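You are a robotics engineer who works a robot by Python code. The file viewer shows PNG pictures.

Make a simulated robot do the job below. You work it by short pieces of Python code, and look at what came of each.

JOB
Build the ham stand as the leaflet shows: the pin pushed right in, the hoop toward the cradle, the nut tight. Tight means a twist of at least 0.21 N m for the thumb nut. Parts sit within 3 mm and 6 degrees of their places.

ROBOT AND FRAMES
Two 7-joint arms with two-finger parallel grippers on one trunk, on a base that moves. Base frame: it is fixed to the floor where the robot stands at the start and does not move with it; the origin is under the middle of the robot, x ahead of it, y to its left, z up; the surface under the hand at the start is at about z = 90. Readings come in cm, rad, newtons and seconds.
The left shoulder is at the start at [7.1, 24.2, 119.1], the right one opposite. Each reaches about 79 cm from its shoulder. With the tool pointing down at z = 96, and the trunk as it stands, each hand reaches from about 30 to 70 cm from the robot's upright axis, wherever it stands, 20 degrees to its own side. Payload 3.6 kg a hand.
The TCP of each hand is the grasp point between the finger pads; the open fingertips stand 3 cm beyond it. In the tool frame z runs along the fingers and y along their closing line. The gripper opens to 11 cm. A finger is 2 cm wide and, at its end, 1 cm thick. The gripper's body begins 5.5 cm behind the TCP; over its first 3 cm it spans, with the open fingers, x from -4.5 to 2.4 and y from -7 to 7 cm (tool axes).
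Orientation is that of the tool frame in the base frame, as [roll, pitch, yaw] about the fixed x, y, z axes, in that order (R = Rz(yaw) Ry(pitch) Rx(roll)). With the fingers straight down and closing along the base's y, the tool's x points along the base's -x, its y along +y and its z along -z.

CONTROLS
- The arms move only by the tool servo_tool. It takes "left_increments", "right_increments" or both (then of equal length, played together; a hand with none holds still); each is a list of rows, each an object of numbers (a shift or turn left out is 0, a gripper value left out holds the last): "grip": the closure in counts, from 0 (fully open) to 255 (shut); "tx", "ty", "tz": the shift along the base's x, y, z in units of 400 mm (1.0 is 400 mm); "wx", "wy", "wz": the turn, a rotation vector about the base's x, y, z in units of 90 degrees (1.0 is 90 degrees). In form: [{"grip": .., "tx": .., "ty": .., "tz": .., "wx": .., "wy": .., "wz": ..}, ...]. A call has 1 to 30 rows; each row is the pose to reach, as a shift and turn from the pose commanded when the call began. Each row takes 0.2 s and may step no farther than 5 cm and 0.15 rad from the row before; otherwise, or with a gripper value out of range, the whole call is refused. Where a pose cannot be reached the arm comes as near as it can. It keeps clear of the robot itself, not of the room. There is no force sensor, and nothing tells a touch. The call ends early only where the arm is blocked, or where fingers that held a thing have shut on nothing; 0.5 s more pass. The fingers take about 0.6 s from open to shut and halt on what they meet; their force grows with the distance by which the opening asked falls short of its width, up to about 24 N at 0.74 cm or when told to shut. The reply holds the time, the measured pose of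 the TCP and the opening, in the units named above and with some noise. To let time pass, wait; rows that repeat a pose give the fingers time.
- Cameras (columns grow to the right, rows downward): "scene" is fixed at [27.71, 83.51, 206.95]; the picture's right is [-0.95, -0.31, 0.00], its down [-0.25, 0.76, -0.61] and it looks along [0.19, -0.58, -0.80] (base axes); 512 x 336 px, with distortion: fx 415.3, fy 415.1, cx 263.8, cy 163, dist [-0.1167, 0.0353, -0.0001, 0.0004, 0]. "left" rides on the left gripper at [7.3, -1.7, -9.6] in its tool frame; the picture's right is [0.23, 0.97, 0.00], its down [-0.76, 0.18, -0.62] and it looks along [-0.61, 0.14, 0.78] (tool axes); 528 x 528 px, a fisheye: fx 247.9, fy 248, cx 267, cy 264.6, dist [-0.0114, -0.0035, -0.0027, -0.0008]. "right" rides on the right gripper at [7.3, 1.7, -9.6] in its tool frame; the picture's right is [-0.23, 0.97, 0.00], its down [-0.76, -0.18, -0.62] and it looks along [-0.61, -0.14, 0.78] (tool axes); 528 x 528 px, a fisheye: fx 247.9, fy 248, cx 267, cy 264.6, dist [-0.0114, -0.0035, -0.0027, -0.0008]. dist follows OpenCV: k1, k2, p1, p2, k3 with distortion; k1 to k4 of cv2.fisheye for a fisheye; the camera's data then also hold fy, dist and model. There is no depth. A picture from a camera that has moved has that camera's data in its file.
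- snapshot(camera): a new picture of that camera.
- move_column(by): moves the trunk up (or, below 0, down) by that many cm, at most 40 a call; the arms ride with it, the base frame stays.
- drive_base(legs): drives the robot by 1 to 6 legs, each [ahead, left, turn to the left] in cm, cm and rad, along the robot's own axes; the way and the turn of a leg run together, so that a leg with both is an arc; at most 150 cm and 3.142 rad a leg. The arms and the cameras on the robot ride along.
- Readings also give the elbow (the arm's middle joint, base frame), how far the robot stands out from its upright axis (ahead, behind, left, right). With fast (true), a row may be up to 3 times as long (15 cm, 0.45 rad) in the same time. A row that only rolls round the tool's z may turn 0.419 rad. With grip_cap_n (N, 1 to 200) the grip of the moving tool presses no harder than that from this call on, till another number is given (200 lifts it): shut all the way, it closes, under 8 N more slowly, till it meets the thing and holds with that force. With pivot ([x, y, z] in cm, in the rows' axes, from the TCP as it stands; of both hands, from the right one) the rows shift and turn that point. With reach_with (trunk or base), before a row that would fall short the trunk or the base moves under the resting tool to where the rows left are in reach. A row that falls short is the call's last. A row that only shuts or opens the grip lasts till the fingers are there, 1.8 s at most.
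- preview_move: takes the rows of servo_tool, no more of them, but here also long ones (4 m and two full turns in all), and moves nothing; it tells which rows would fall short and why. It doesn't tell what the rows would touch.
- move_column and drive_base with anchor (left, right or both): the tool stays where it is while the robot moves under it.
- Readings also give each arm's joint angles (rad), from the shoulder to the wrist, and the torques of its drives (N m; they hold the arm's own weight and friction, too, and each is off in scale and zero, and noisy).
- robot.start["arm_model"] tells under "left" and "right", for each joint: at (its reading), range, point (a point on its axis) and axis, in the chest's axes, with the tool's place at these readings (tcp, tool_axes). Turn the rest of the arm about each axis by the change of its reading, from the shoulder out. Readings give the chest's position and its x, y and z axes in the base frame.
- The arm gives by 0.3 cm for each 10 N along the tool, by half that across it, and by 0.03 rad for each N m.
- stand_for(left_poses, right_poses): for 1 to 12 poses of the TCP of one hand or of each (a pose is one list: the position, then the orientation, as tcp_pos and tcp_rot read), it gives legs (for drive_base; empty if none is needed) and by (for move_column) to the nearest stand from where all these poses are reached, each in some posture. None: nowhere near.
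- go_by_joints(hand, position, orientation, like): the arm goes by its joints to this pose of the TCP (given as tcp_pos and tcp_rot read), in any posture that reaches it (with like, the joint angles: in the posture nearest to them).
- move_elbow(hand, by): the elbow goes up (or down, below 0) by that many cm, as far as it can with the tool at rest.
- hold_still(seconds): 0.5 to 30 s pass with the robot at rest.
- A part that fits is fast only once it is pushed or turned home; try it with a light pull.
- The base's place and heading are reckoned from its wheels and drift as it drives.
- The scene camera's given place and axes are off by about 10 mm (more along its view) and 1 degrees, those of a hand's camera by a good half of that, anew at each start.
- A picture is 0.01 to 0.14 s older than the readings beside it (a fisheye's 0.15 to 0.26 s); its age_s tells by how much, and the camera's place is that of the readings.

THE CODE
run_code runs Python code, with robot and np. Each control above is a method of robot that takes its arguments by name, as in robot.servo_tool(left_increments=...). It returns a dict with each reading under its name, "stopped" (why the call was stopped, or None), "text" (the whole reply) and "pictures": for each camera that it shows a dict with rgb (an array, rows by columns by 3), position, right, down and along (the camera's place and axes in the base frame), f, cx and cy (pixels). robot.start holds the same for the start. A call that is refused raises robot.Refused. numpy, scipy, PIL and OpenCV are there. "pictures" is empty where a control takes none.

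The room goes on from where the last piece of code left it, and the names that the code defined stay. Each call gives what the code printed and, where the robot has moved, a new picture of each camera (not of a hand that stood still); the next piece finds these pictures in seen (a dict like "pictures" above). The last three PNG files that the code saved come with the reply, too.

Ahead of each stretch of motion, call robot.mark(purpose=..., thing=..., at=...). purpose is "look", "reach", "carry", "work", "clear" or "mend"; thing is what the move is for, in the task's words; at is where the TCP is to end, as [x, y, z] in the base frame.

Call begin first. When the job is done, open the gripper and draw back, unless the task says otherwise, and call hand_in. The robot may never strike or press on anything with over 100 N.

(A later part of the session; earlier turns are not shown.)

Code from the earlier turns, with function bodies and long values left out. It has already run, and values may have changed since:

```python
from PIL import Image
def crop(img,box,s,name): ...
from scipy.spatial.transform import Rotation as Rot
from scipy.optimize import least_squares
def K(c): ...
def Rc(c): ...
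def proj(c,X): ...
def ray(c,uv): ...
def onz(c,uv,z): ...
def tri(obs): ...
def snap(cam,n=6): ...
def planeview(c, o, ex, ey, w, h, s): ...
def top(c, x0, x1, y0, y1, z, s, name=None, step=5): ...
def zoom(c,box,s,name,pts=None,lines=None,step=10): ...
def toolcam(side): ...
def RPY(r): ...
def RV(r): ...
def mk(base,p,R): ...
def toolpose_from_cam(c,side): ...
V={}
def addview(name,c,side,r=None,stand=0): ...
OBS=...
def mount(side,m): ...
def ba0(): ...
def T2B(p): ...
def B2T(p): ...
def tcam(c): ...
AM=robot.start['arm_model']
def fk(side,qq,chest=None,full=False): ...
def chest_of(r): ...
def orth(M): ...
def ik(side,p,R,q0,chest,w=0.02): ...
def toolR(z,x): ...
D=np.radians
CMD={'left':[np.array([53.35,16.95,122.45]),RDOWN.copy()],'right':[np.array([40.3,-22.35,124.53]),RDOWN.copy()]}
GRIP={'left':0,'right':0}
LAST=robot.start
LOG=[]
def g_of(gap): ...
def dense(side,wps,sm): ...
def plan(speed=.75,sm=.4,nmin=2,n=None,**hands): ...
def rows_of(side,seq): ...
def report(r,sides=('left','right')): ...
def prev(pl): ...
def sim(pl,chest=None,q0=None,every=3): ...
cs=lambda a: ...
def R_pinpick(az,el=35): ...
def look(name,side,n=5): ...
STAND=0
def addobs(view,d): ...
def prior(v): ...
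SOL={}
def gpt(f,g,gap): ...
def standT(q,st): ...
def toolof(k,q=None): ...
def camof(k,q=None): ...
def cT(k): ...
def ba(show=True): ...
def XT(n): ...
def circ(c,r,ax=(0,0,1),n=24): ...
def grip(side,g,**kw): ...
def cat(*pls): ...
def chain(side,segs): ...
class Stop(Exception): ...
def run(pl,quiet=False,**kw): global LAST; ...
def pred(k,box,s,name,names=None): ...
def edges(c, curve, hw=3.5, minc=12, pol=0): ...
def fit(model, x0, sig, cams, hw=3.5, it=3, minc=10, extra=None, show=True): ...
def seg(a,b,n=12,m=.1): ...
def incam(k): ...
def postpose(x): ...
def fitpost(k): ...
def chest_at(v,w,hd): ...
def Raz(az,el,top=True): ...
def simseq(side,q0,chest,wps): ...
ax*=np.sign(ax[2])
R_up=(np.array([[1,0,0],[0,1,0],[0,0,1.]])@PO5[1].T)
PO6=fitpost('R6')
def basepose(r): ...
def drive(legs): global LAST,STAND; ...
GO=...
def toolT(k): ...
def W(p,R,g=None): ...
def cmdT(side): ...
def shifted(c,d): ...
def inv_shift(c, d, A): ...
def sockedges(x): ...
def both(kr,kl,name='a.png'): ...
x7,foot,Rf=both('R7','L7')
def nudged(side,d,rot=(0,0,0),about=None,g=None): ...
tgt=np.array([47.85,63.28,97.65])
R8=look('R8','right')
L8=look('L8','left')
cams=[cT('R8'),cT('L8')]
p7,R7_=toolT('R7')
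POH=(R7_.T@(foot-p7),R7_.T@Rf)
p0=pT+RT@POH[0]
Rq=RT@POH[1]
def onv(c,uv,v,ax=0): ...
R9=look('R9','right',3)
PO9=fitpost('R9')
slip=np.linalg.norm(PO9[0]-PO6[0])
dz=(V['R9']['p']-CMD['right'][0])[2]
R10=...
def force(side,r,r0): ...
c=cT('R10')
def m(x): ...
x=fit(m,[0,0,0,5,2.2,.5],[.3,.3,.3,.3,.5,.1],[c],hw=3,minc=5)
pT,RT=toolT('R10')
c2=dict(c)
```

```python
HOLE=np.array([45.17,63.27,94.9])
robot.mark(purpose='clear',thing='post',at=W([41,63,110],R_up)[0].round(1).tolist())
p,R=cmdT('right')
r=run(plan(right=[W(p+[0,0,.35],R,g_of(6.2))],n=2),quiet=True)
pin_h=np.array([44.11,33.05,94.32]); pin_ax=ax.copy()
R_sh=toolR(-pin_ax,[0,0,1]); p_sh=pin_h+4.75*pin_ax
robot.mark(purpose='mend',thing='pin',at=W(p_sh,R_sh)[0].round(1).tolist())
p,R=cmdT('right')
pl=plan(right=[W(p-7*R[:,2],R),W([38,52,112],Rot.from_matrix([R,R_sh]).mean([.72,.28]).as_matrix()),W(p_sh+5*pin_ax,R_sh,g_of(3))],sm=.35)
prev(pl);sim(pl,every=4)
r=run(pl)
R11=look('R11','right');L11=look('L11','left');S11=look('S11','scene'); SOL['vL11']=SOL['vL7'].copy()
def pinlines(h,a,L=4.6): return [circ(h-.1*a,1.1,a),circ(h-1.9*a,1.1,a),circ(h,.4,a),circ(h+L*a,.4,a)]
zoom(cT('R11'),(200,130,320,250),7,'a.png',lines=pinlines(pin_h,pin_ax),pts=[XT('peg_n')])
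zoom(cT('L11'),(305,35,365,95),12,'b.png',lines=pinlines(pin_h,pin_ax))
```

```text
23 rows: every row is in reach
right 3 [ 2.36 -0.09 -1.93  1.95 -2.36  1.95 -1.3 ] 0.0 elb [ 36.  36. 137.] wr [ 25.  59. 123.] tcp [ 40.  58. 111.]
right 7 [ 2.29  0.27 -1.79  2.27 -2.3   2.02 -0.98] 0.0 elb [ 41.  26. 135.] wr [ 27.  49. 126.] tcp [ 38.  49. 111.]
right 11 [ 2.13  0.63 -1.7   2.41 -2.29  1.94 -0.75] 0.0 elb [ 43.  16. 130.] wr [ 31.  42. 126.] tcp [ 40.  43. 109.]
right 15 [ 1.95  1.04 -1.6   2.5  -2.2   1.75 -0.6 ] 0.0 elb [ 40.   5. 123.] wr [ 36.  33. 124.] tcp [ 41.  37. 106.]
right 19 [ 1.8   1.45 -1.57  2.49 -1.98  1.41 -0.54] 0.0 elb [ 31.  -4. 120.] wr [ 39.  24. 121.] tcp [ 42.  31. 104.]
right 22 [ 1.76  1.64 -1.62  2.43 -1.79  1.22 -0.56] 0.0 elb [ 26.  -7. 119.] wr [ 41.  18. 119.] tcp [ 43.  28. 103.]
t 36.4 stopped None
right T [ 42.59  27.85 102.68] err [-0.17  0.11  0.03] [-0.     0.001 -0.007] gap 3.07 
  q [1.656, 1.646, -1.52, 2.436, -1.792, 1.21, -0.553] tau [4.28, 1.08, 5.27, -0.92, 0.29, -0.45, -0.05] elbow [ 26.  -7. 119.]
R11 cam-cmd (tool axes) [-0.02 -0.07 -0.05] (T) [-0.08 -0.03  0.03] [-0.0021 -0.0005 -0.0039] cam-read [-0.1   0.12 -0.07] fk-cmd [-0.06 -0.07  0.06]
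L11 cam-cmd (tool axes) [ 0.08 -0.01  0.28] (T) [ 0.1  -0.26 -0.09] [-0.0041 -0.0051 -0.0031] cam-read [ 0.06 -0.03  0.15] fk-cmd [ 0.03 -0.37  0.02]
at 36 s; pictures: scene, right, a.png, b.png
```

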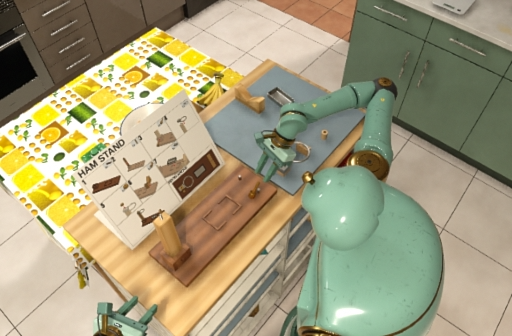

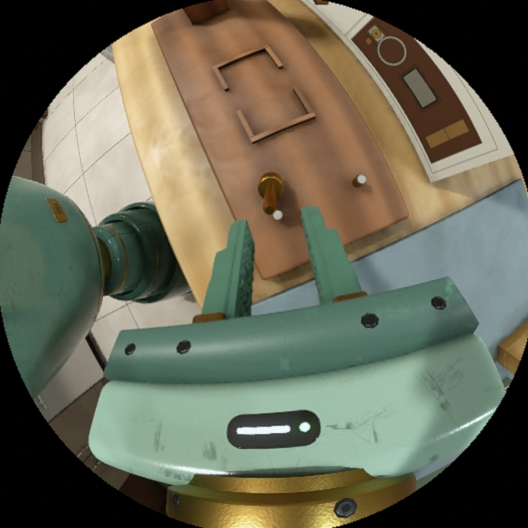

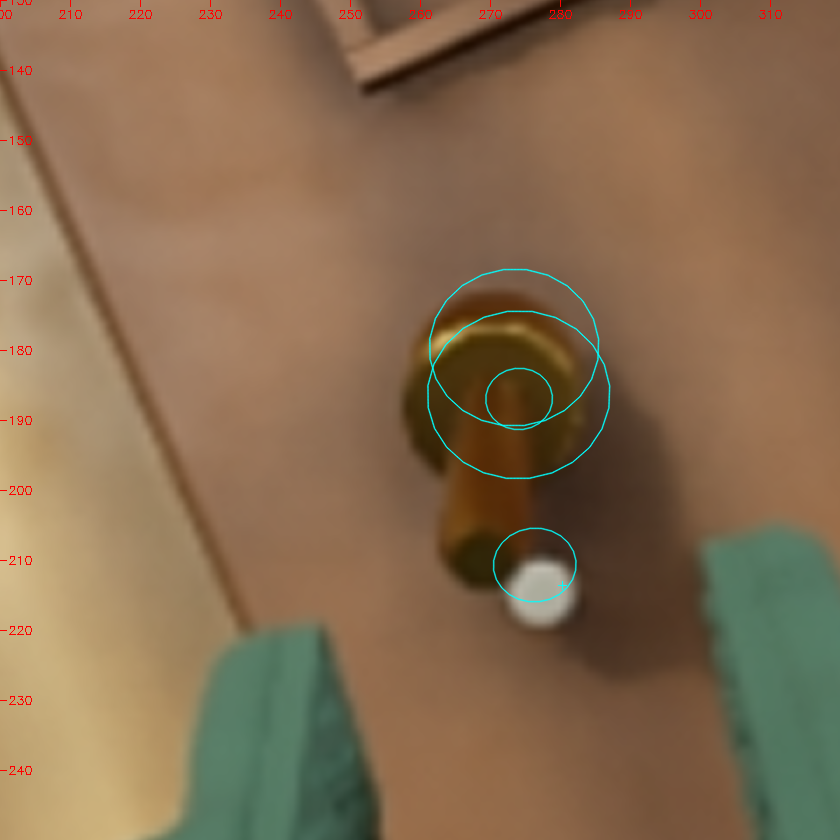

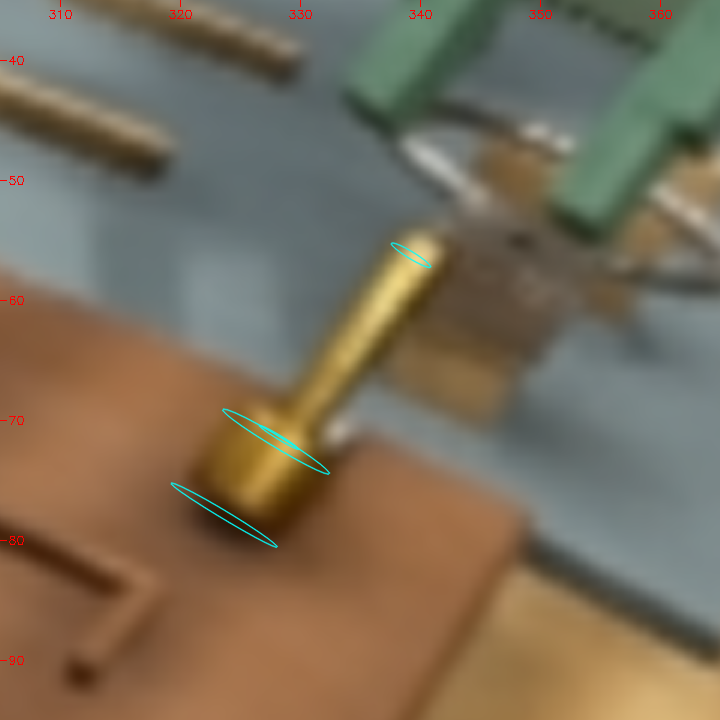

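```python
pred('R11',(200,35,420,290),4.5,'a.png')
pred('L6',(160,130,330,250),7,'b.png')
```

```text
R11 {'peg_n': [280.3, 213.6], 'peg_f': [364.2, 177.6], 'b_nr': [265.4, 277.6], 'b_fr': [410.4, 214.1], 'fr_nr': [254.9, 138.6], 'fr_fr': [314.1, 113.6], 'fr_nl': [216.1, 66.6], 'fr_fl': [267.2, 45.8]}
L6 {'peg_n': [235.6, 211.1], 'peg_f': [174.5, 181.5], 'b_nr': [280.4, 203.4], 'b_fr': [174.8, 153.7], 'mat_nl': [317.7, 212.1], 'hoop_hole': [288.1, 137.5], 'cap_fl': [269.1, 142.3], 'cap_nl': [293.5, 153.6], 'cap_nr': [305.7, 133.6]}
at 36 s; pictures: a.png, b.png
```

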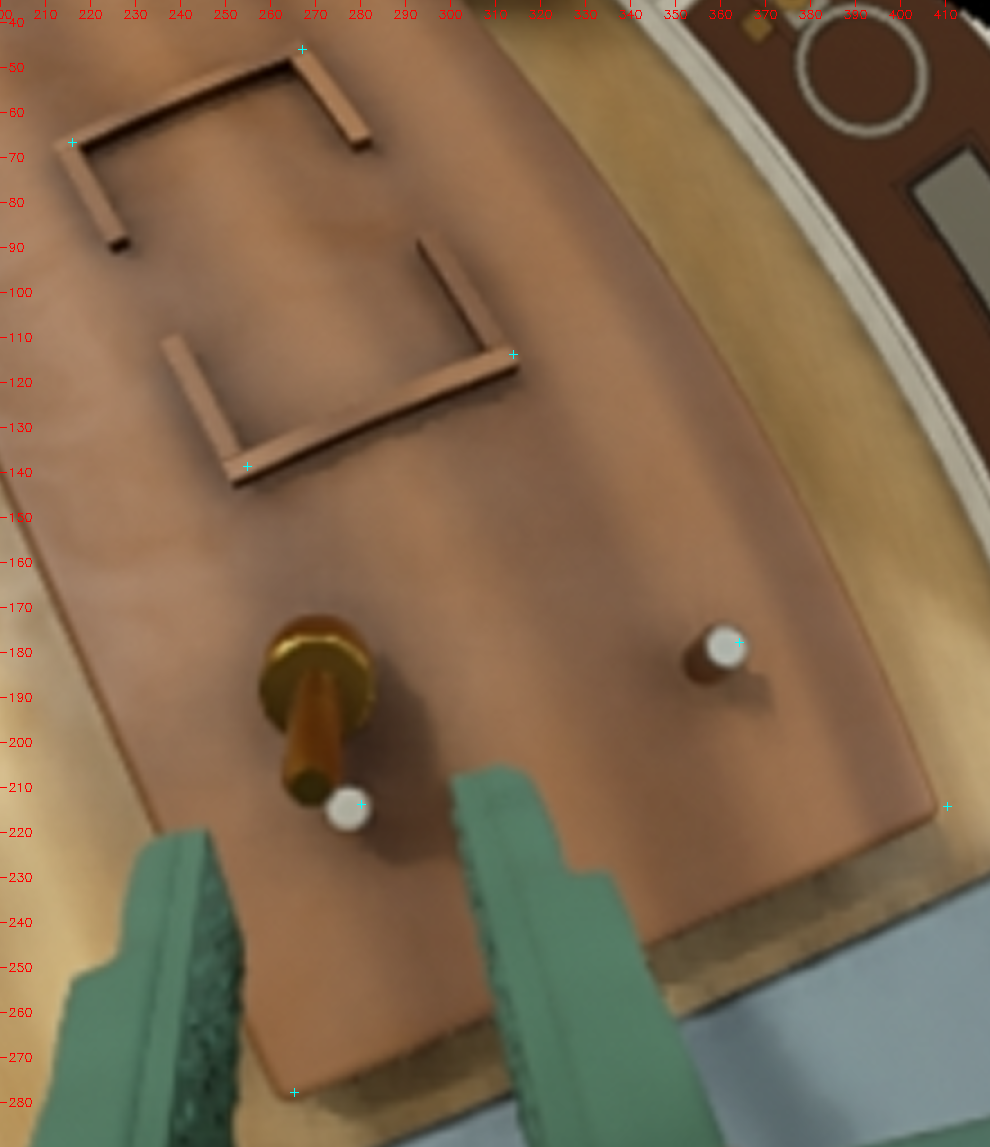

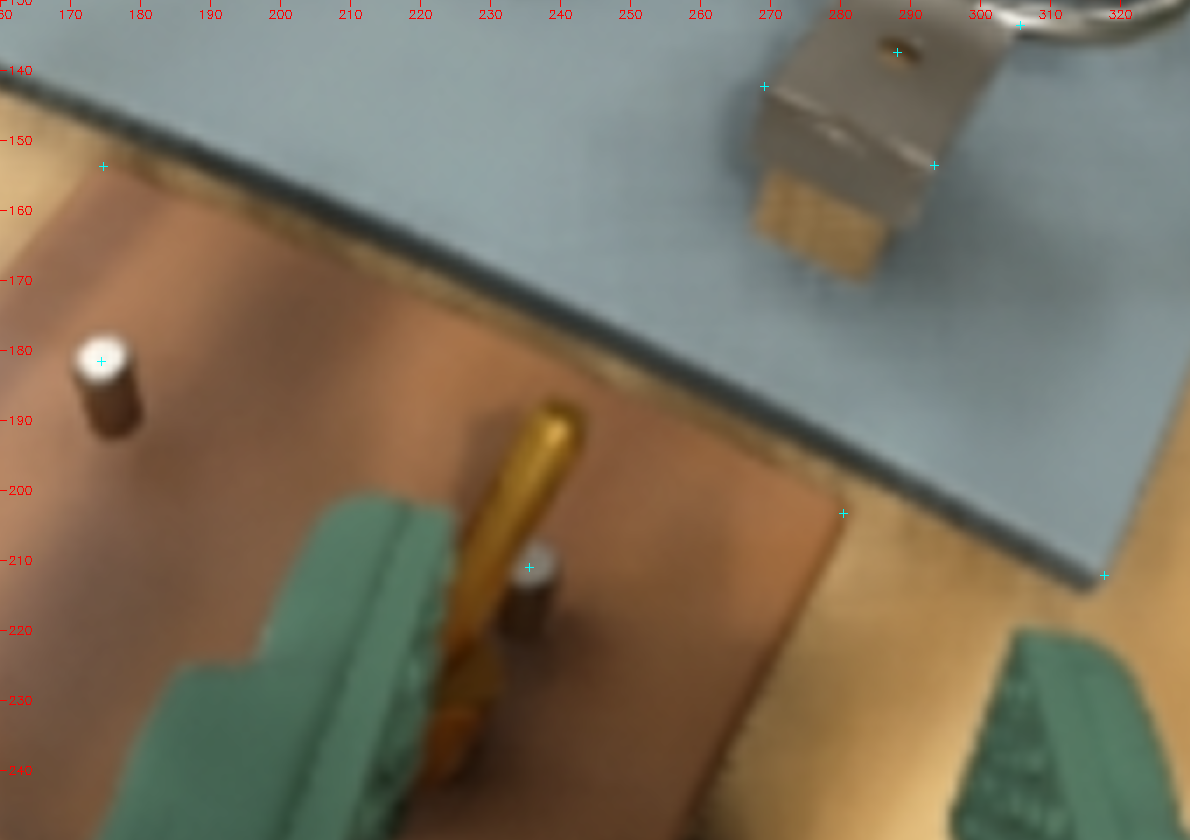

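```python
addobs('R11',dict(peg_n=(277.3,214.7),peg_f=(361.2,178.9),b_nr=(262,279.5),b_fr=(408.3,216),fr_nr=(252.4,139.2),fr_fr=(311.8,114.2),fr_nl=(214.6,68.2),fr_fl=(266.6,47.2)))
addobs('L6',dict(peg_f=(174.5,181.3),peg_n=(235.9,210.7),hoop_hole=(288.4,137.4),mat_nl=(317.9,211.9),b_nr=(281.2,202.8)))
GO+=[('R11','R11','t++',(300,207.3)),('R11','R11','t+-',(246.3,219))]
ba()
for n in OBS:
    if 'X'+n in SOL and n[:2] in('so','si','b_','pe','fr'): print(n,XT(n).round(2),end='; ')
def sil(c,a,b,r,n=10):
    a=np.asarray(a,float);b=np.asarray(b,float); u=(b-a)/np.linalg.norm(b-a); d=c['position']-a; d=d-u*(d@u); L=np.linalg.norm(d); d/=L; e=np.cross(u,d); k=r/L
    return [seg(a,b,n,0)+r*(k*d+s*np.sqrt(1-k*k)*e) for s in(1,-1)]
def arc(c,ctr,axis,r,out,n=11,span=75):
    # silhouette arc of an end circle whose outward direction is out*axis
    u=np.array(axis,float); d=c['position']-ctr; face=np.sign(d@u*out); d=d-u*(d@u); d/=np.linalg.norm(d); d=-d*face; e=np.cross(u,d); t=D(np.linspace(-span,span,n))
    return ctr+r*(np.cos(t)[:,None]*d+np.sin(t)[:,None]*e)
print('\ntip',tri([(cT('R11'),(269.2,210)),(cT('L4'),(206.9,264)),(cT('L6'),(240.4,189))]))
print('base',tri([(cT('R11'),(270.5,188)),(cT('L4'),(194,293.5)),(cT('R4'),(151.2,32.3))]))
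cams=[cT('R11'),cT('L4'),cT('L6')]
def m(x):
    h=x[:3]; a=np.array([x[3],x[4],.855]); a/=np.linalg.norm(a); o=[]
    for i,c in enumerate(cams):
        o+=[(i,s) for s in sil(c,h+(2.2,1.5,1.8)[i]*a,h+4*a,x[5],8)]
    o+=[(0,arc(cams[0],h-1.9*a,a,1.07,-1)),(1,arc(cams[1],h-.1*a,a,1.07,1))]+[(1,s) for s in sil(cams[1],h-.2*a,h-1.6*a,1.1,5)]+[(0,s) for s in sil(cams[0],h-.2*a,h-1.6*a,1.1,4)]
    return o
x=fit(m,[44.1,32.95,94.4,-.17,-.48,.45],[.3,.3,.3,.1,.1,.1],cams,hw=2.5,minc=4)
Image.fromarray(np.hstack([zoom(c,b,9,None,lines=[q_ for j,q_ in m(x) if j==i]) for i,(c,b) in enumerate(zip(cams,[(245,160,295,230),(172,250,222,320),(208,180,258,250)]))])).save('a.png')
```

```text
L0 rms 0.36 {'tray_nl': [-0.5, 0.9]} [-0.046  0.022  0.052 -0.001  0.002 -0.   ]
L1 rms 0.23 {'tray_nl': [0.8, 0.5]} [-0.009 -0.066 -0.021  0.    -0.    -0.001]
L2 rms 0.16 {} [-0.01  -0.008 -0.033  0.001  0.    -0.001]
L4 rms 0.23 {} [-0.014 -0.028 -0.014  0.001  0.     0.001]
L6 rms 0.11 {} [ 0.02   0.014 -0.015  0.    -0.     0.   ]
L7 rms 0.23 {} [-0.004 -0.003  0.005  0.001 -0.    -0.001]
R0 rms 0.39 {'fr_nr': [-0.1, 1.1], 'fr_fl': [-1.1, 0.5], 'so_nr': [0.1, 1.5], 'so_nl': [0.9, 0.0]} [ 0.056  0.128  0.062 -0.    -0.001 -0.001]
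R11 rms 0.22 {} [ 0.022 -0.002  0.019  0.001 -0.001 -0.   ]
R4 rms 0.29 {'b_fr': [-0.9, 0.2]} [ 0.015 -0.052 -0.017  0.001  0.001 -0.001]
R5 rms 0.13 {} [-0.017  0.019  0.009  0.001  0.     0.   ]
R7 rms 0.14 {} [-0.017  0.005 -0.036  0.     0.     0.001]
S0 rms 0.33 {'b_fr': [-0.9, -1.1]} [0.]
L2 L2 t++ [ 1.  -0.3]
left [-0.6627  0.3513  0.4058 -0.0053  0.007   0.0014]
right [ 0.0481 -0.6194 -0.4322 -0.0048  0.      0.001 ]
scene [ 0.7367 -1.8806 -1.2691  0.0119  0.0169  0.0039]
g [ 0.9547  2.9216  2.2597  2.5212  4.5905 -6.4364  0.0617]
st1 [0.5474 0.2136 0.0015]
peg_n [43.62 30.82 94.12]; peg_f [51.64 30.79 94.13]; b_nr [39.77 26.09 92.26]; b_nl [39.86 67.7  92.25]; b_fl [55.54 67.77 92.25]; b_fr [55.39 25.97 92.25]; fr_nr [44.53 38.48 92.98]; fr_fr [50.71 38.5  92.98]; fr_nl [44.59 49.08 92.98]; fr_fl [50.73 48.97 92.98]; sock [47.75 63.4  97.3 ]; so_nr [45.06 59.98 97.3 ]; so_nl [45.1  66.68 97.3 ]; so_nr_b [45.15 60.13 92.26]; si_nr [46.43 61.3  97.3 ]; si_nl [46.44 65.4  97.3 ]; si_fl [49.09 65.37 97.3 ]; so_fl [50.43 66.8  97.3 ]; so_nl_b [45.06 66.63 92.26]; si_fr [49.13 61.26 97.3 ]; 
tip (array([43.47829654, 30.95505375, 98.67018515]), [array([ 0.2, -0.5]), array([ 0.5, -0.1]), array([-0.1,  0. ])])
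base (array([44.1011658 , 33.0864374 , 94.42272134]), [array([0.4, 0. ]), array([-0.1,  0.2]), array([-0.2,  0.1])])
fit [44.04  33.011 94.504 -0.12  -0.419  0.429] sd [0.009 0.015 0.046 0.003 0.006 0.006] [(8, -0.14, 0.59), (8, 0.12, 0.18), (8, 0.14, 0.27), (8, 0.04, 0.6), (8, 0.13, 0.23), (8, -0.6, 1.03), (10, 0.33, 0.53), (10, 0.1, 0.58), (5, 0.32, 0.66), (5, -0.23, 0.12), (1, 1.16, 0.0), (4, -0.01, 0.23)]
at 36 s; pictures: a.png
```

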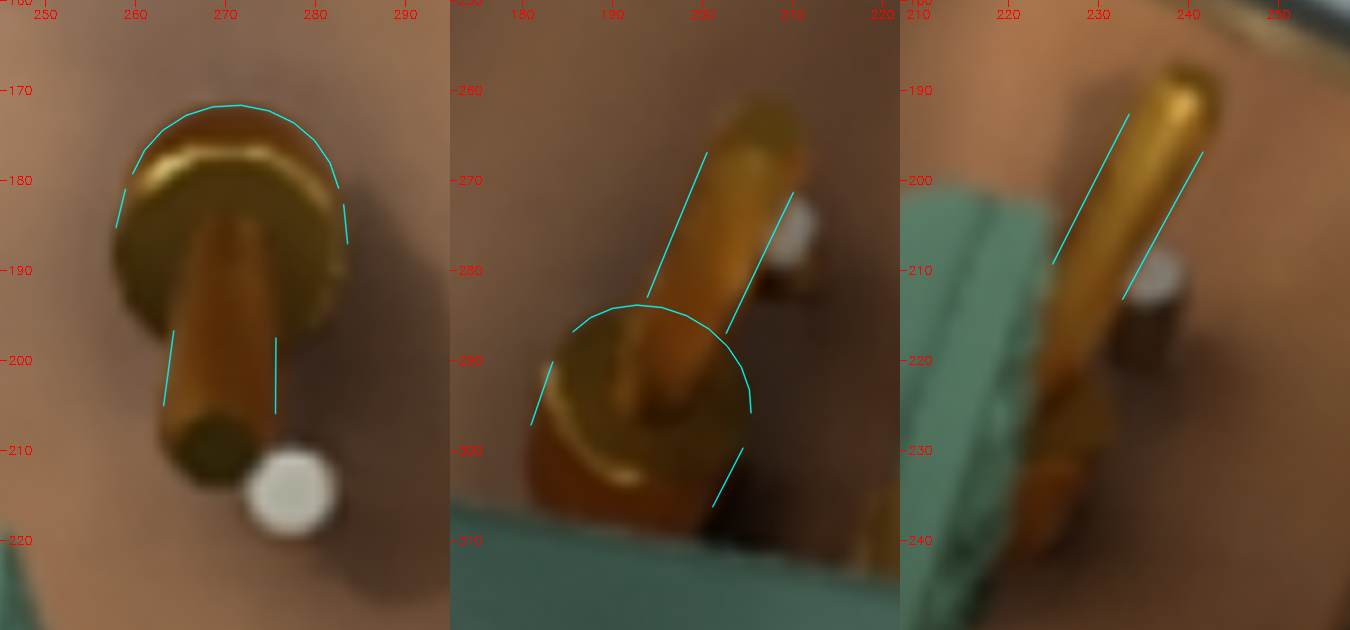

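```python
pin_h=np.array([44.06,33.04,94.47]); pin_ax=np.array([-.125,-.437,.891]); pin_ax/=np.linalg.norm(pin_ax)
R_sh=toolR(-pin_ax,[0,0,1]); p_sh=pin_h+4.62*pin_ax
off=toolT('R11')[0]-cmdT('right')[0]; print(off)
r=run(plan(right=[W(p_sh+3.2*pin_ax-off,R_sh),W(p_sh-off,R_sh,g_of(2.2))],n=5,sm=.1),quiet=True)
r=grip('right',255)
R12=look('R12','right');L12=look('L12','left'); SOL['vL12']=SOL['vL7'].copy()
zoom(cT('R12'),(220,160,330,280),7,'a.png',lines=pinlines(pin_h,pin_ax),pts=[XT('peg_n')])
zoom(cT('L12'),(305,35,365,95),12,'b.png',lines=pinlines(pin_h,pin_ax))
```

```text
[-0.06195218  0.03358097  0.0382098 ]
t 39.0 stopped None
right T [43.11 30.68 98.52] err [ 0.03  0.07 -0.03] [-0.001  0.004 -0.003] gap 0.84 
  q [1.569, 1.48, -1.564, 2.428, -2.019, 1.201, -0.302] tau [5.24, 1.8, 4.59, -0.43, 0.03, -0.42, 0.01] elbow [ 31.  -4. 118.]
R12 cam-cmd (tool axes) [-0.08 -0.01 -0.15] (T) [-0.05 -0.14  0.1 ] [-0.0013  0.0056 -0.0008] cam-read [-0.14 -0.02 -0.21] fk-cmd [-0.05 -0.05  0.16]
L12 cam-cmd (tool axes) [ 0.07 -0.02  0.27] (T) [ 0.1  -0.24 -0.09] [-0.004  -0.0052 -0.0031] cam-read [ 0.06 -0.05  0.15] fk-cmd [ 0.03 -0.36  0.02]
at 39 s; pictures: scene, right, a.png, b.png
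```

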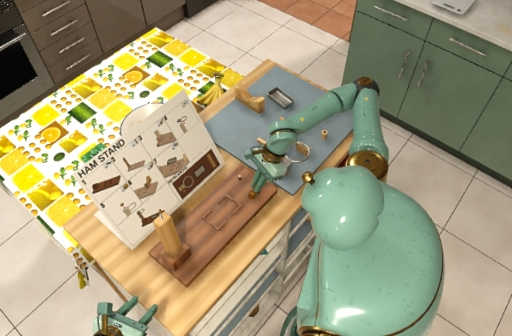

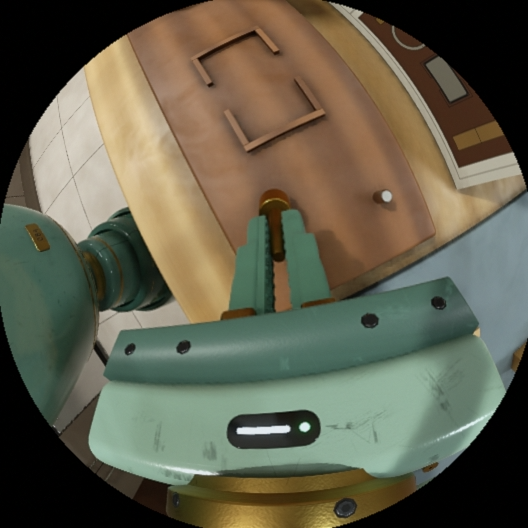

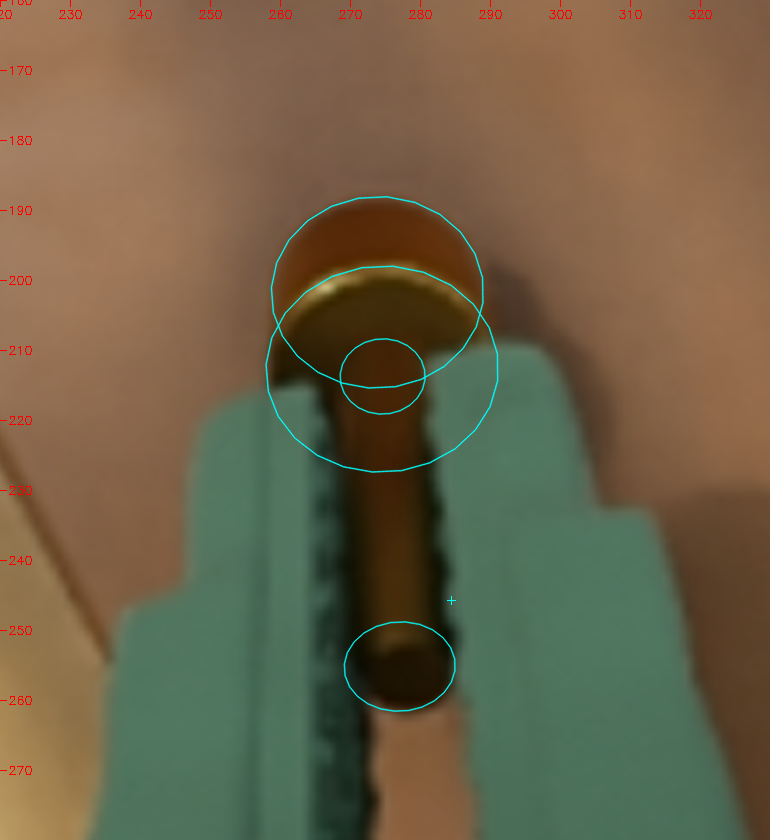

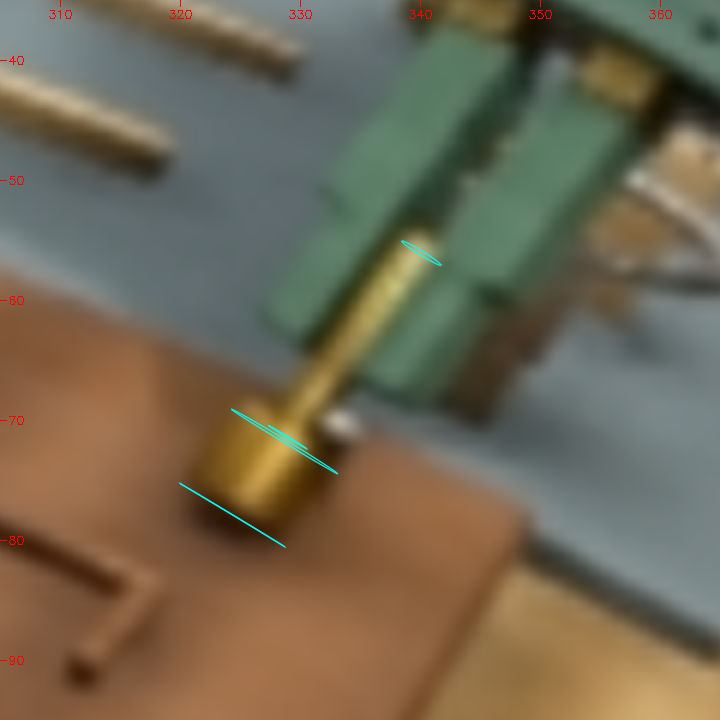

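```python
Hc=np.array([43.5,50,103.]); dpin=np.array([*(np.array(cs(-68))*cs(33)[0]),cs(33)[1]]); zl=np.array([*cs(-35),0]); Rho=toolR(zl,-dpin); pho=Hc-1.3*zl
ch=chest_of(LAST); q0=np.array(LAST['left_joint angles'])
qe,e=ik('left',*W(pho,Rho)[:2],np.array([1.75,.3,-2.05,2.2,1.2,-.9,1.2]),ch,.003); print(qe.round(2),e,B2T(fk('left',qe,ch,True)[2][3]))
def O2T(p):
    t,Q=standT(SOL,STAND); return B2T(np.asarray(p)@Q.T+t)
def handpts(side,gap=5):
    s=-1 if side=='left' else 1
    P=[[x,y,z] for x in(-4.5,2.4) for y in(-7,-3.5,0,3.5,7) for z in(-5.5,-8.5,-11.5)]+[[x,y*(gap/2+1.5),z] for x in(-1,1) for y in(-1,1) for z in(3,0,-3)]+[[7.3+a,1.7*s+b,-9.6+c] for a in(-1.5,3) for b in(-2,2) for c in(-3,1.5)]
    return np.array(P,float)
def boxd(P,lo,hi): return np.linalg.norm(np.maximum(0,np.maximum(np.array(lo)-P,P-np.array(hi))),axis=1).min()
def clearance(pl):
    for s,seq in pl.items():
        Ps=[O2T(p+handpts(s,11*(1-g/255))@R.T) for p,R,g in seq]
        print(s,'to post',[round(min(boxd(P,[46.4,61.3,92],[49.1,65.4,117.5]),boxd(P,[45,59.9,92],[50.5,66.8,97.3])),1) for P in Ps],'\n  min z',[round(P[:,2].min()) for P in Ps])
np.set_printoptions(legacy='1.25') if int(np.__version__[0])>1 else None
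wp=[]
for u in np.linspace(0,1,13)[1:]:
    qq=q0+(qe-q0)*u+np.sin(np.pi*u)*np.array([0,.25,0,.4,-.1,0,0]); p,R=fk('left',qq,ch); wp.append((p,R,None))
wp[-1]=W(pho,Rho)
pl=plan(left=wp,speed=.8,sm=.3); prev(pl); sim(pl); clearance(pl)
```

```text
[ 1.48  0.47 -1.92  2.15 -0.41 -0.97  1.48] 3.9057366097887664e-05 [ 19.57765175  88.12058247 111.41453813]
33 rows: left hand would fall short: row 26, 27, 28, 29, 30 (row 26: joint 5, 7 at its end (1 is at the shoulder); short by 0.6 cm and 1.082 rad; another posture of the arm reaches the last pose; with reach_with the robot looks for a place from which the rows are in reach)
left 2 [ 1.58  1.09 -1.47  1.72  2.58 -1.39  2.23] 0.0 elb [  4.  98. 117.] wr [ 33.  93. 117.] tcp [ 37.  81. 103.]
left 5 [ 1.56  1.1  -1.5   1.87  2.27 -1.35  2.16] 0.0 elb [  4.  98. 117.] wr [ 31.  89. 115.] tcp [35. 80. 99.]
left 8 [ 1.53  1.1  -1.52  2.01  1.96 -1.33  2.09] 0.0 elb [  4.  98. 116.] wr [ 30.  85. 114.] tcp [34. 80. 97.]
left 11 [ 1.5   1.09 -1.53  2.13  1.65 -1.3   2.02] 0.0 elb [  4.  98. 115.] wr [ 28.  82. 113.] tcp [35. 79. 95.]
left 14 [ 1.45  1.06 -1.54  2.23  1.35 -1.28  1.93] 0.0 elb [  4.  98. 115.] wr [ 26.  79. 112.] tcp [36. 77. 95.]
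left 17 [ 1.41  1.01 -1.55  2.29  1.05 -1.24  1.82] 0.0 elb [  6.  97. 113.] wr [ 25.  76. 111.] tcp [37. 75. 96.]
left 20 [ 1.37  0.93 -1.57  2.31  0.75 -1.19  1.7 ] 0.0 elb [  8.  96. 112.] wr [ 25.  73. 109.] tcp [39. 71. 98.]
left 23 [ 1.34  0.84 -1.6   2.31  0.45 -1.12  1.56] 0.0 elb [ 10.  95. 111.] wr [ 25.  70. 108.] tcp [41. 66. 99.]
left 26 [ 1.32  0.73 -1.64  2.26  0.15 -1.03  1.43] 0.0 elb [ 13.  93. 109.] wr [ 25.  67. 106.] tcp [ 43.  61. 101.]
left 29 [ 1.31  0.61 -1.7   2.2  -0.15 -0.93  1.32] 0.0 elb [ 15.  91. 108.] wr [ 26.  64. 104.] tcp [ 43.  55. 102.]
left 32 [ 1.32  0.51 -1.75  2.15 -0.39 -0.86  1.26] 0.0 elb [ 17.  88. 107.] wr [ 26.  61. 103.] tcp [ 42.  50. 103.]
left to post [15.0, 14.5, 13.5, 12.8, 12.5, 12.3, 12.2, 12.2, 12.1, 11.8, 11.5, 11.1, 10.6, 9.9, 9.2, 8.3, 7.2, 6.0, 4.6, 3.4, 2.3, 1.8, 1.6, 1.7, 1.5, 0.4, 0.0, 0.0, 1.5, 2.8, 4.5, 4.6, 4.8] 
  min z [104, 102, 100, 98, 97, 95, 94, 93, 92, 92, 92, 91, 91, 91, 91, 91, 92, 92, 93, 94, 94, 94, 94, 94, 93, 93, 93, 92, 92, 92, 92, 93, 93]
at 39 s; pictures: scene
```

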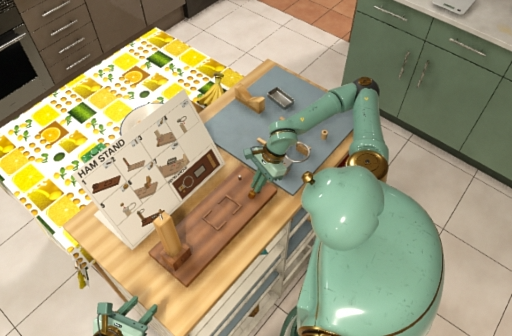

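```python
def rows_of(side,seq):
    p0,R0_=CMD[side]; rows=[]; last=np.zeros(3)
    ch=any(abs(g-GRIP[side])>.5 for _,_,g in seq)
    for p,R,g in seq:
        d=(p-p0)/40; w=Rot.from_matrix(R@R0_.T).as_rotvec(); a=np.linalg.norm(w)
        if a>1e-6: w=min([w*(a+k*2*np.pi)/a for k in(-1,0,1)],key=lambda c:np.linalg.norm(c-last))
        last=w; w=w/(np.pi/2)
        r=dict(tx=d[0],ty=d[1],tz=d[2],wx=w[0],wy=w[1],wz=w[2]); r={k:float(x) for k,x in r.items()}
        if ch: r['grip']=int(np.clip(round(g),0,255))
        rows.append(r)
    return rows
Hc=np.array([42.5,51,104.]); pho=Hc-1.3*zl
qe,e=ik('left',*W(pho,Rho)[:2],np.array([1.75,.3,-2.15,2.2,-.1,-1.1,1.5]),ch,.003); print(qe.round(2),e,B2T(fk('left',qe,ch,True)[2][3]))
def qpath(b,u): return q0+(qe-q0)*u+np.sin(np.pi*u)*b[:7]+np.sin(2*np.pi*u)*b[7:]
HP=handpts('left',4.5); U=np.linspace(0,1,17); rg=np.array(AM['left']['range'])
def cost(b):
    r=list(b*.5); prevp=None
    for u in U:
        qq=qpath(b,u); p,R,P,A=fk('left',qq,ch,True); Q=O2T(p+HP@R.T)
        r+=[max(0,4.5-boxd(Q,[45.5,60.5,92],[50,66,117.5])),max(0,94.5-Q[:,2].min()),8*max(0,qq[5]+.85),8*max(0,qq[3]-2.42),.3*max(0,113-P[3][2])]
        if prevp is not None: r+=list((p-prevp[0])/8)+list(Rot.from_matrix(R@prevp[1].T).as_rotvec()*3)
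        prevp=(p,R)
    return np.array(r)
b=least_squares(cost,np.zeros(14),max_nfev=30).x
wp=[(*fk('left',qpath(b,u),ch),None) for u in U[1:]]; wp[-1]=W(pho,Rho)
pl=plan(left=wp,speed=.88,sm=.3); prev(pl); sim(pl); clearance(pl)
```

```text
[ 1.67  0.44 -2.1   2.21 -0.39 -1.11  1.68] 8.188611023367022e-06 [ 20.7595486   88.05571566 116.33427281]
29 rows: every row is in reach
left 2 [ 1.58  1.08 -1.41  1.77  2.61 -1.31  2.16] 0.0 elb [  4.  98. 117.] wr [ 32.  92. 119.] tcp [ 37.  78. 107.]
left 5 [ 1.59  1.07 -1.38  1.98  2.31 -1.2   2.05] 0.0 elb [  4.  98. 117.] wr [ 31.  86. 120.] tcp [ 37.  74. 107.]
left 8 [ 1.59  1.02 -1.37  2.15  1.98 -1.12  2.01] 0.0 elb [  6.  97. 117.] wr [ 29.  80. 120.] tcp [ 37.  70. 106.]
left 11 [ 1.57  0.91 -1.38  2.3   1.62 -1.13  2.03] 0.0 elb [  9.  96. 117.] wr [ 27.  74. 120.] tcp [ 37.  65. 106.]
left 14 [ 1.53  0.78 -1.41  2.39  1.27 -1.19  2.01] 0.0 elb [ 13.  94. 115.] wr [ 25.  68. 118.] tcp [ 37.  60. 106.]
left 17 [ 1.47  0.66 -1.47  2.43  0.94 -1.25  1.89] 0.0 elb [ 15.  92. 113.] wr [ 24.  65. 116.] tcp [ 37.  56. 105.]
left 20 [ 1.42  0.59 -1.56  2.41  0.58 -1.2   1.68] 0.0 elb [ 17.  91. 111.] wr [ 23.  62. 113.] tcp [ 38.  54. 105.]
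left 23 [ 1.39  0.56 -1.66  2.34  0.2  -1.07  1.48] 0.0 elb [ 17.  90. 110.] wr [ 24.  62. 109.] tcp [ 40.  52. 105.]
left 26 [ 1.38  0.55 -1.76  2.25 -0.2  -0.94  1.34] 0.0 elb [ 17.  90. 109.] wr [ 25.  62. 106.] tcp [ 41.  52. 104.]
left 28 [ 1.38  0.55 -1.8   2.21 -0.38 -0.89  1.3 ] 0.0 elb [ 17.  90. 109.] wr [ 25.  62. 104.] tcp [ 41.  51. 104.]
left to post [14.4, 12.9, 11.5, 10.2, 9.0, 8.0, 7.1, 6.4, 5.6, 5.3, 5.4, 5.6, 5.9, 6.7, 6.9, 6.3, 5.8, 5.5, 5.5, 5.8, 6.1, 6.5, 6.7, 6.8, 6.6, 6.1, 5.7, 5.6, 5.6] 
  min z [104, 104, 103, 103, 102, 102, 102, 102, 101, 101, 101, 101, 101, 101, 101, 101, 101, 101, 101, 100, 99, 98, 97, 96, 95, 95, 94, 94, 94]
at 39 s; pictures: scene
```

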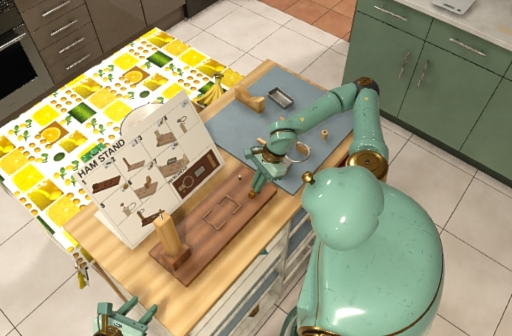

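```python
robot.mark(purpose='mend',thing='pin',at=W(pho,Rho)[0].round(1).tolist())
r=run(pl)
R13=look('R13','right');L13=look('L13','left')
Image.fromarray(np.hstack([zoom(c,(240,175,310,275),7,None) for c in(R12,R13)])).save('a.png')
R_ins=Raz(0,45,False); pl2=plan(left=[W([36,63.3,96],R_ins)]); prev(pl2); sim(pl2); clearance(pl2)
```

```text
t 45.3 stopped None
left T [ 40.95  51.02 103.88] err [-0.05 -0.34 -0.12] [ 0.008 -0.001  0.004] gap 4.33 
  q [1.393, 0.529, -1.806, 2.21, -0.358, -0.92, 1.306] tau [11.8, -0.61, 6.2, 1.45, -0.49, -0.56, 0.08] elbow [ 18.  89. 109.]
R13 cam-cmd (tool axes) [-0.11  0.01 -0.17] (T) [-0.04 -0.17  0.1 ] [-0.002   0.0056 -0.0011] cam-read [-0.14 -0.01 -0.22] fk-cmd [-0.02 -0.07  0.14]
L13 cam-cmd (tool axes) [-0.18  0.05  0.25] (T) [ 0.16 -0.21  0.17] [ 0.0059 -0.001   0.0032] cam-read [-0.07  0.37  0.1 ] fk-cmd [ 0.05 -0.39  0.1 ]
14 rows: every row is in reach
left 2 [ 1.33  0.57 -1.77  2.3  -0.13 -1.11  1.34] 0.0 elb [ 16.  90. 108.] wr [ 23.  62. 105.] tcp [ 40.  53. 103.]
left 5 [ 1.25  0.59 -1.68  2.38  0.18 -1.38  1.44] 0.0 elb [ 15.  90. 107.] wr [ 21.  62. 106.] tcp [ 39.  56. 101.]
left 8 [ 1.18  0.6  -1.57  2.42  0.5  -1.63  1.59] 0.0 elb [ 14.  90. 105.] wr [ 21.  62. 107.] tcp [37. 59. 99.]
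left 11 [ 1.15  0.61 -1.46  2.43  0.82 -1.84  1.79] 0.0 elb [ 14.  90. 105.] wr [ 21.  62. 109.] tcp [36. 62. 97.]
left 13 [ 1.14  0.62 -1.42  2.41  0.97 -1.9   1.88] 0.0 elb [ 13.  90. 105.] wr [ 22.  63. 109.] tcp [36. 63. 96.]
left to post [5.9, 6.4, 5.7, 4.7, 4.0, 3.5, 3.1, 3.3, 3.5, 3.8, 4.5, 5.2, 5.8, 6.2] 
  min z [93, 93, 93, 93, 92, 92, 92, 93, 93, 93, 93, 94, 93, 93]
at 45 s; pictures: scene, left, a.png
```

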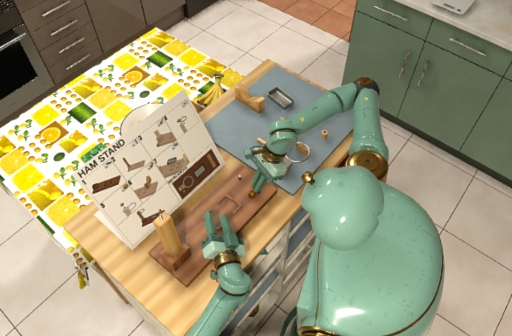

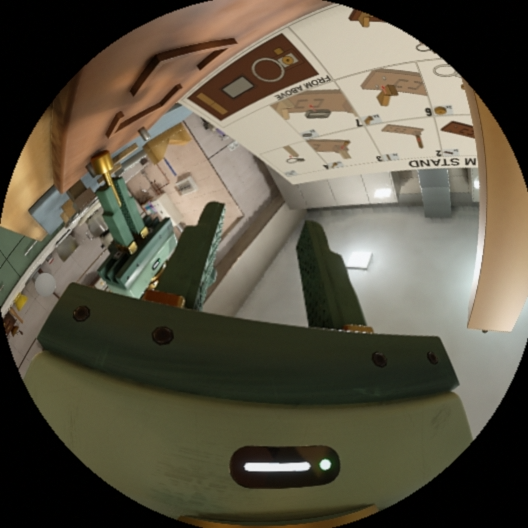

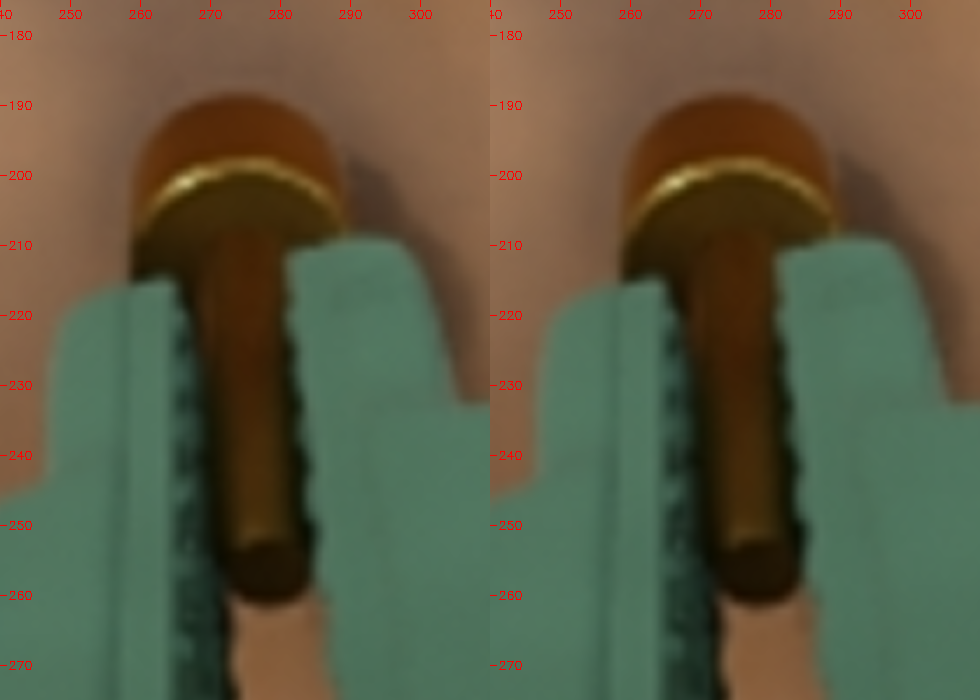

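```python
pT,RT=toolT('R12'); PINR=[RT.T@(pin_h-pin_ax-pT),RT.T@pin_ax]; print(PINR)
pL,RL=toolT('L13'); A45=np.array([-1,0,1])/np.sqrt(2); Hc=pL+1.3*RL[:,2]; dpin=RL@A45
Rr=toolR(-dpin,[0,0,1]); Rr=Rot.align_vectors([dpin],[Rr@PINR[1]])[0].as_matrix()@Rr
pr_=Hc-Rr@PINR[0]; p,R=cmdT('right')
pl=plan(right=[W(p+[0,0,2.5],R),W(pr_+3.3*dpin,Rr)],speed=.55,sm=.3); prev(pl); sim(pl)
r=run(pl)
R14=look('R14','right');L14=look('L14','left')
pT,RT=toolT('R14'); a=RT@PINR[1]; h=pT+RT@PINR[0]+a
zoom(cT('R14'),(190,90,350,280),5,'a.png',lines=pinlines(h,a))
zoom(cT('L14'),(190,180,340,330),6,'b.png',lines=pinlines(h,a))
```

```text
[array([ 0.05506727, -0.04512987,  5.62402944]), array([-0.0028332 , -0.00412955, -0.99998746])]
13 rows: every row is in reach
right 2 [ 1.63  1.46 -1.51  2.4  -1.86  1.21 -0.42] 0.0 elb [ 31.  -4. 119.] wr [ 42.  23. 118.] tcp [ 43.  32. 102.]
right 5 [ 1.61  1.38 -1.47  2.3  -1.62  1.11 -0.66] 0.0 elb [ 33.  -3. 118.] wr [ 44.  24. 119.] tcp [ 44.  36. 104.]
right 8 [ 1.58  1.27 -1.42  2.17 -1.38  1.07 -0.93] 0.0 elb [ 36.  -1. 118.] wr [ 48.  26. 119.] tcp [ 44.  39. 106.]
right 11 [ 1.53  1.14 -1.36  2.03 -1.19  1.11 -1.21] 0.0 elb [ 38.   2. 117.] wr [ 51.  28. 119.] tcp [ 45.  43. 108.]
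right 12 [ 1.53  1.12 -1.35  2.   -1.16  1.12 -1.25] 0.0 elb [ 39.   3. 117.] wr [ 51.  29. 119.] tcp [ 45.  43. 109.]
t 48.2 stopped None
right T [ 44.9   43.62 108.71] err [-0.13  0.13 -0.07] [ 0.001  0.003 -0.006] gap 0.84 
  q [1.559, 1.129, -1.381, 2.011, -1.145, 1.101, -1.251] tau [11.11, 1.15, 6.55, -0.56, 0.64, -0.53, 0.04] elbow [ 39.   2. 117.]
R14 cam-cmd (tool axes) [-0.02  0.   -0.01] (T) [ 0.01 -0.02 -0.01] [-0.0003  0.0015 -0.0056] cam-read [-0.05  0.07 -0.2 ] fk-cmd [-0.11  0.12 -0.04]
L14 cam-cmd (tool axes) [-0.18  0.06  0.26] (T) [ 0.17 -0.21  0.17] [0.0048 0.0004 0.0037] cam-read [-0.07  0.36  0.09] fk-cmd [ 0.03 -0.18  0.04]
at 48 s; pictures: scene, right, a.png, b.png
```

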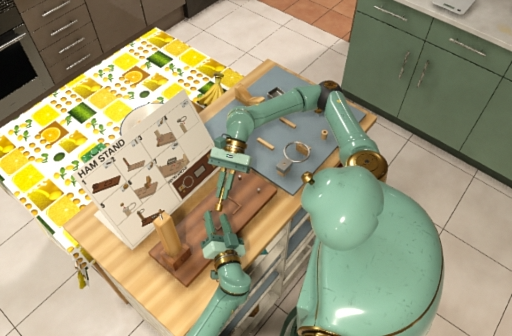

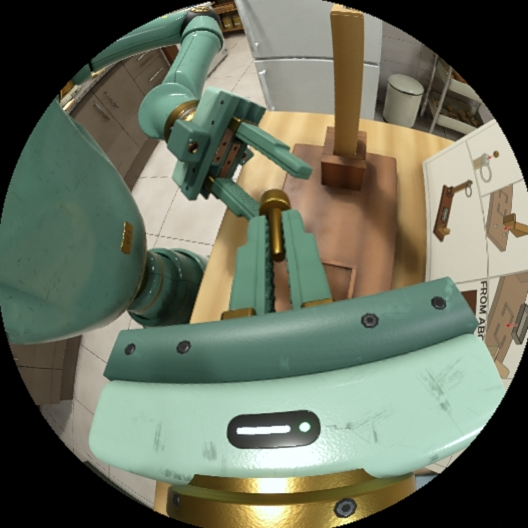

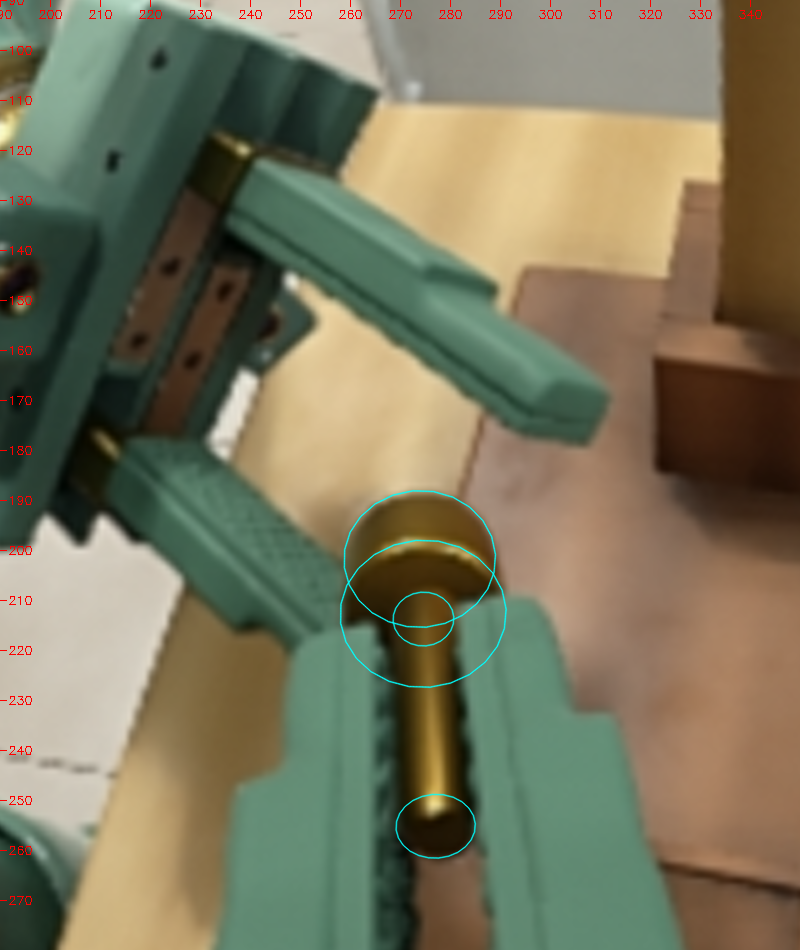

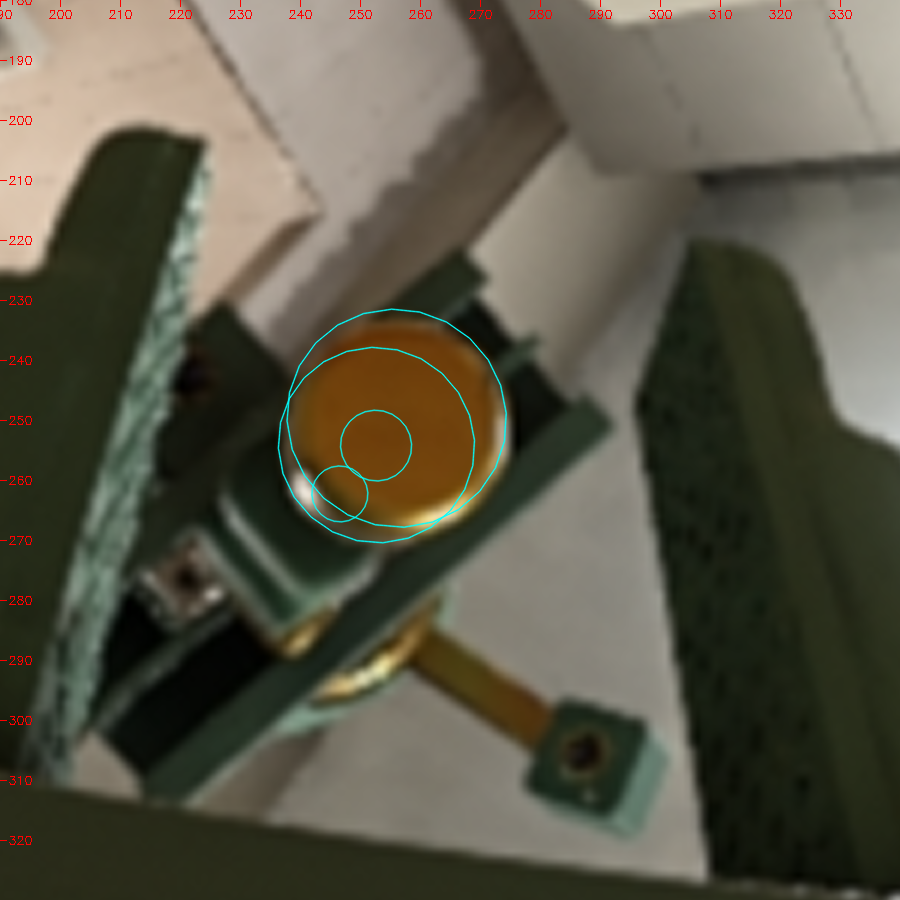

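```python
pL,RL=toolT('L14'); Hc=pL+1.3*RL[:,2]; d=Hc-(h-a)-RL@[-.04,.05,-.04]; print(d)
r=run(plan(right=[nudged('right',d)],n=4),quiet=True)
r=grip('left',255)
R15=look('R15','right');L15=look('L15','left')
pT,RT=toolT('R15'); a=RT@PINR[1]; h=pT+RT@PINR[0]+a
pL,RL=toolT('L15'); print('head in left',RL.T@(h-a-pL),RL.T@a)
zoom(cT('R15'),(190,90,350,280),5,'a.png',lines=pinlines(h,a))
zoom(cT('L15'),(190,180,340,330),6,'b.png',lines=pinlines(h,a))
```

```text
[-1.00669647  2.49025868 -1.81007811]
t 50.7 stopped None
left T [ 41.2   51.13 103.98] err [ 0.2  -0.24 -0.02] [0.006 0.004 0.003] gap 2.05 
  q [1.396, 0.531, -1.805, 2.211, -0.353, -0.915, 1.302] tau [13.6, 1.21, 6.5, 2.09, -0.56, -0.65, 0.18] elbow [ 18.  89. 110.]
R15 cam-cmd (tool axes) [-0.18 -0.02 -0.04] (T) [ 0.03 -0.13 -0.13] [-0.0018  0.0002 -0.0066] cam-read [-0.02  0.05 -0.17] fk-cmd [-0.09  0.07 -0.08]
L15 cam-cmd (tool axes) [-0.13  0.1   0.21] (T) [ 0.17 -0.13  0.17] [0.0064 0.0013 0.0027] cam-read [-0.09  0.18 -0.09] fk-cmd [ 0.04 -0.16  0.03]
head in left [ 0.0324948  -0.23947982  1.39089561] [-0.71148923 -0.00150932  0.70269538]
at 51 s; pictures: scene, right, left, a.png, b.png
```

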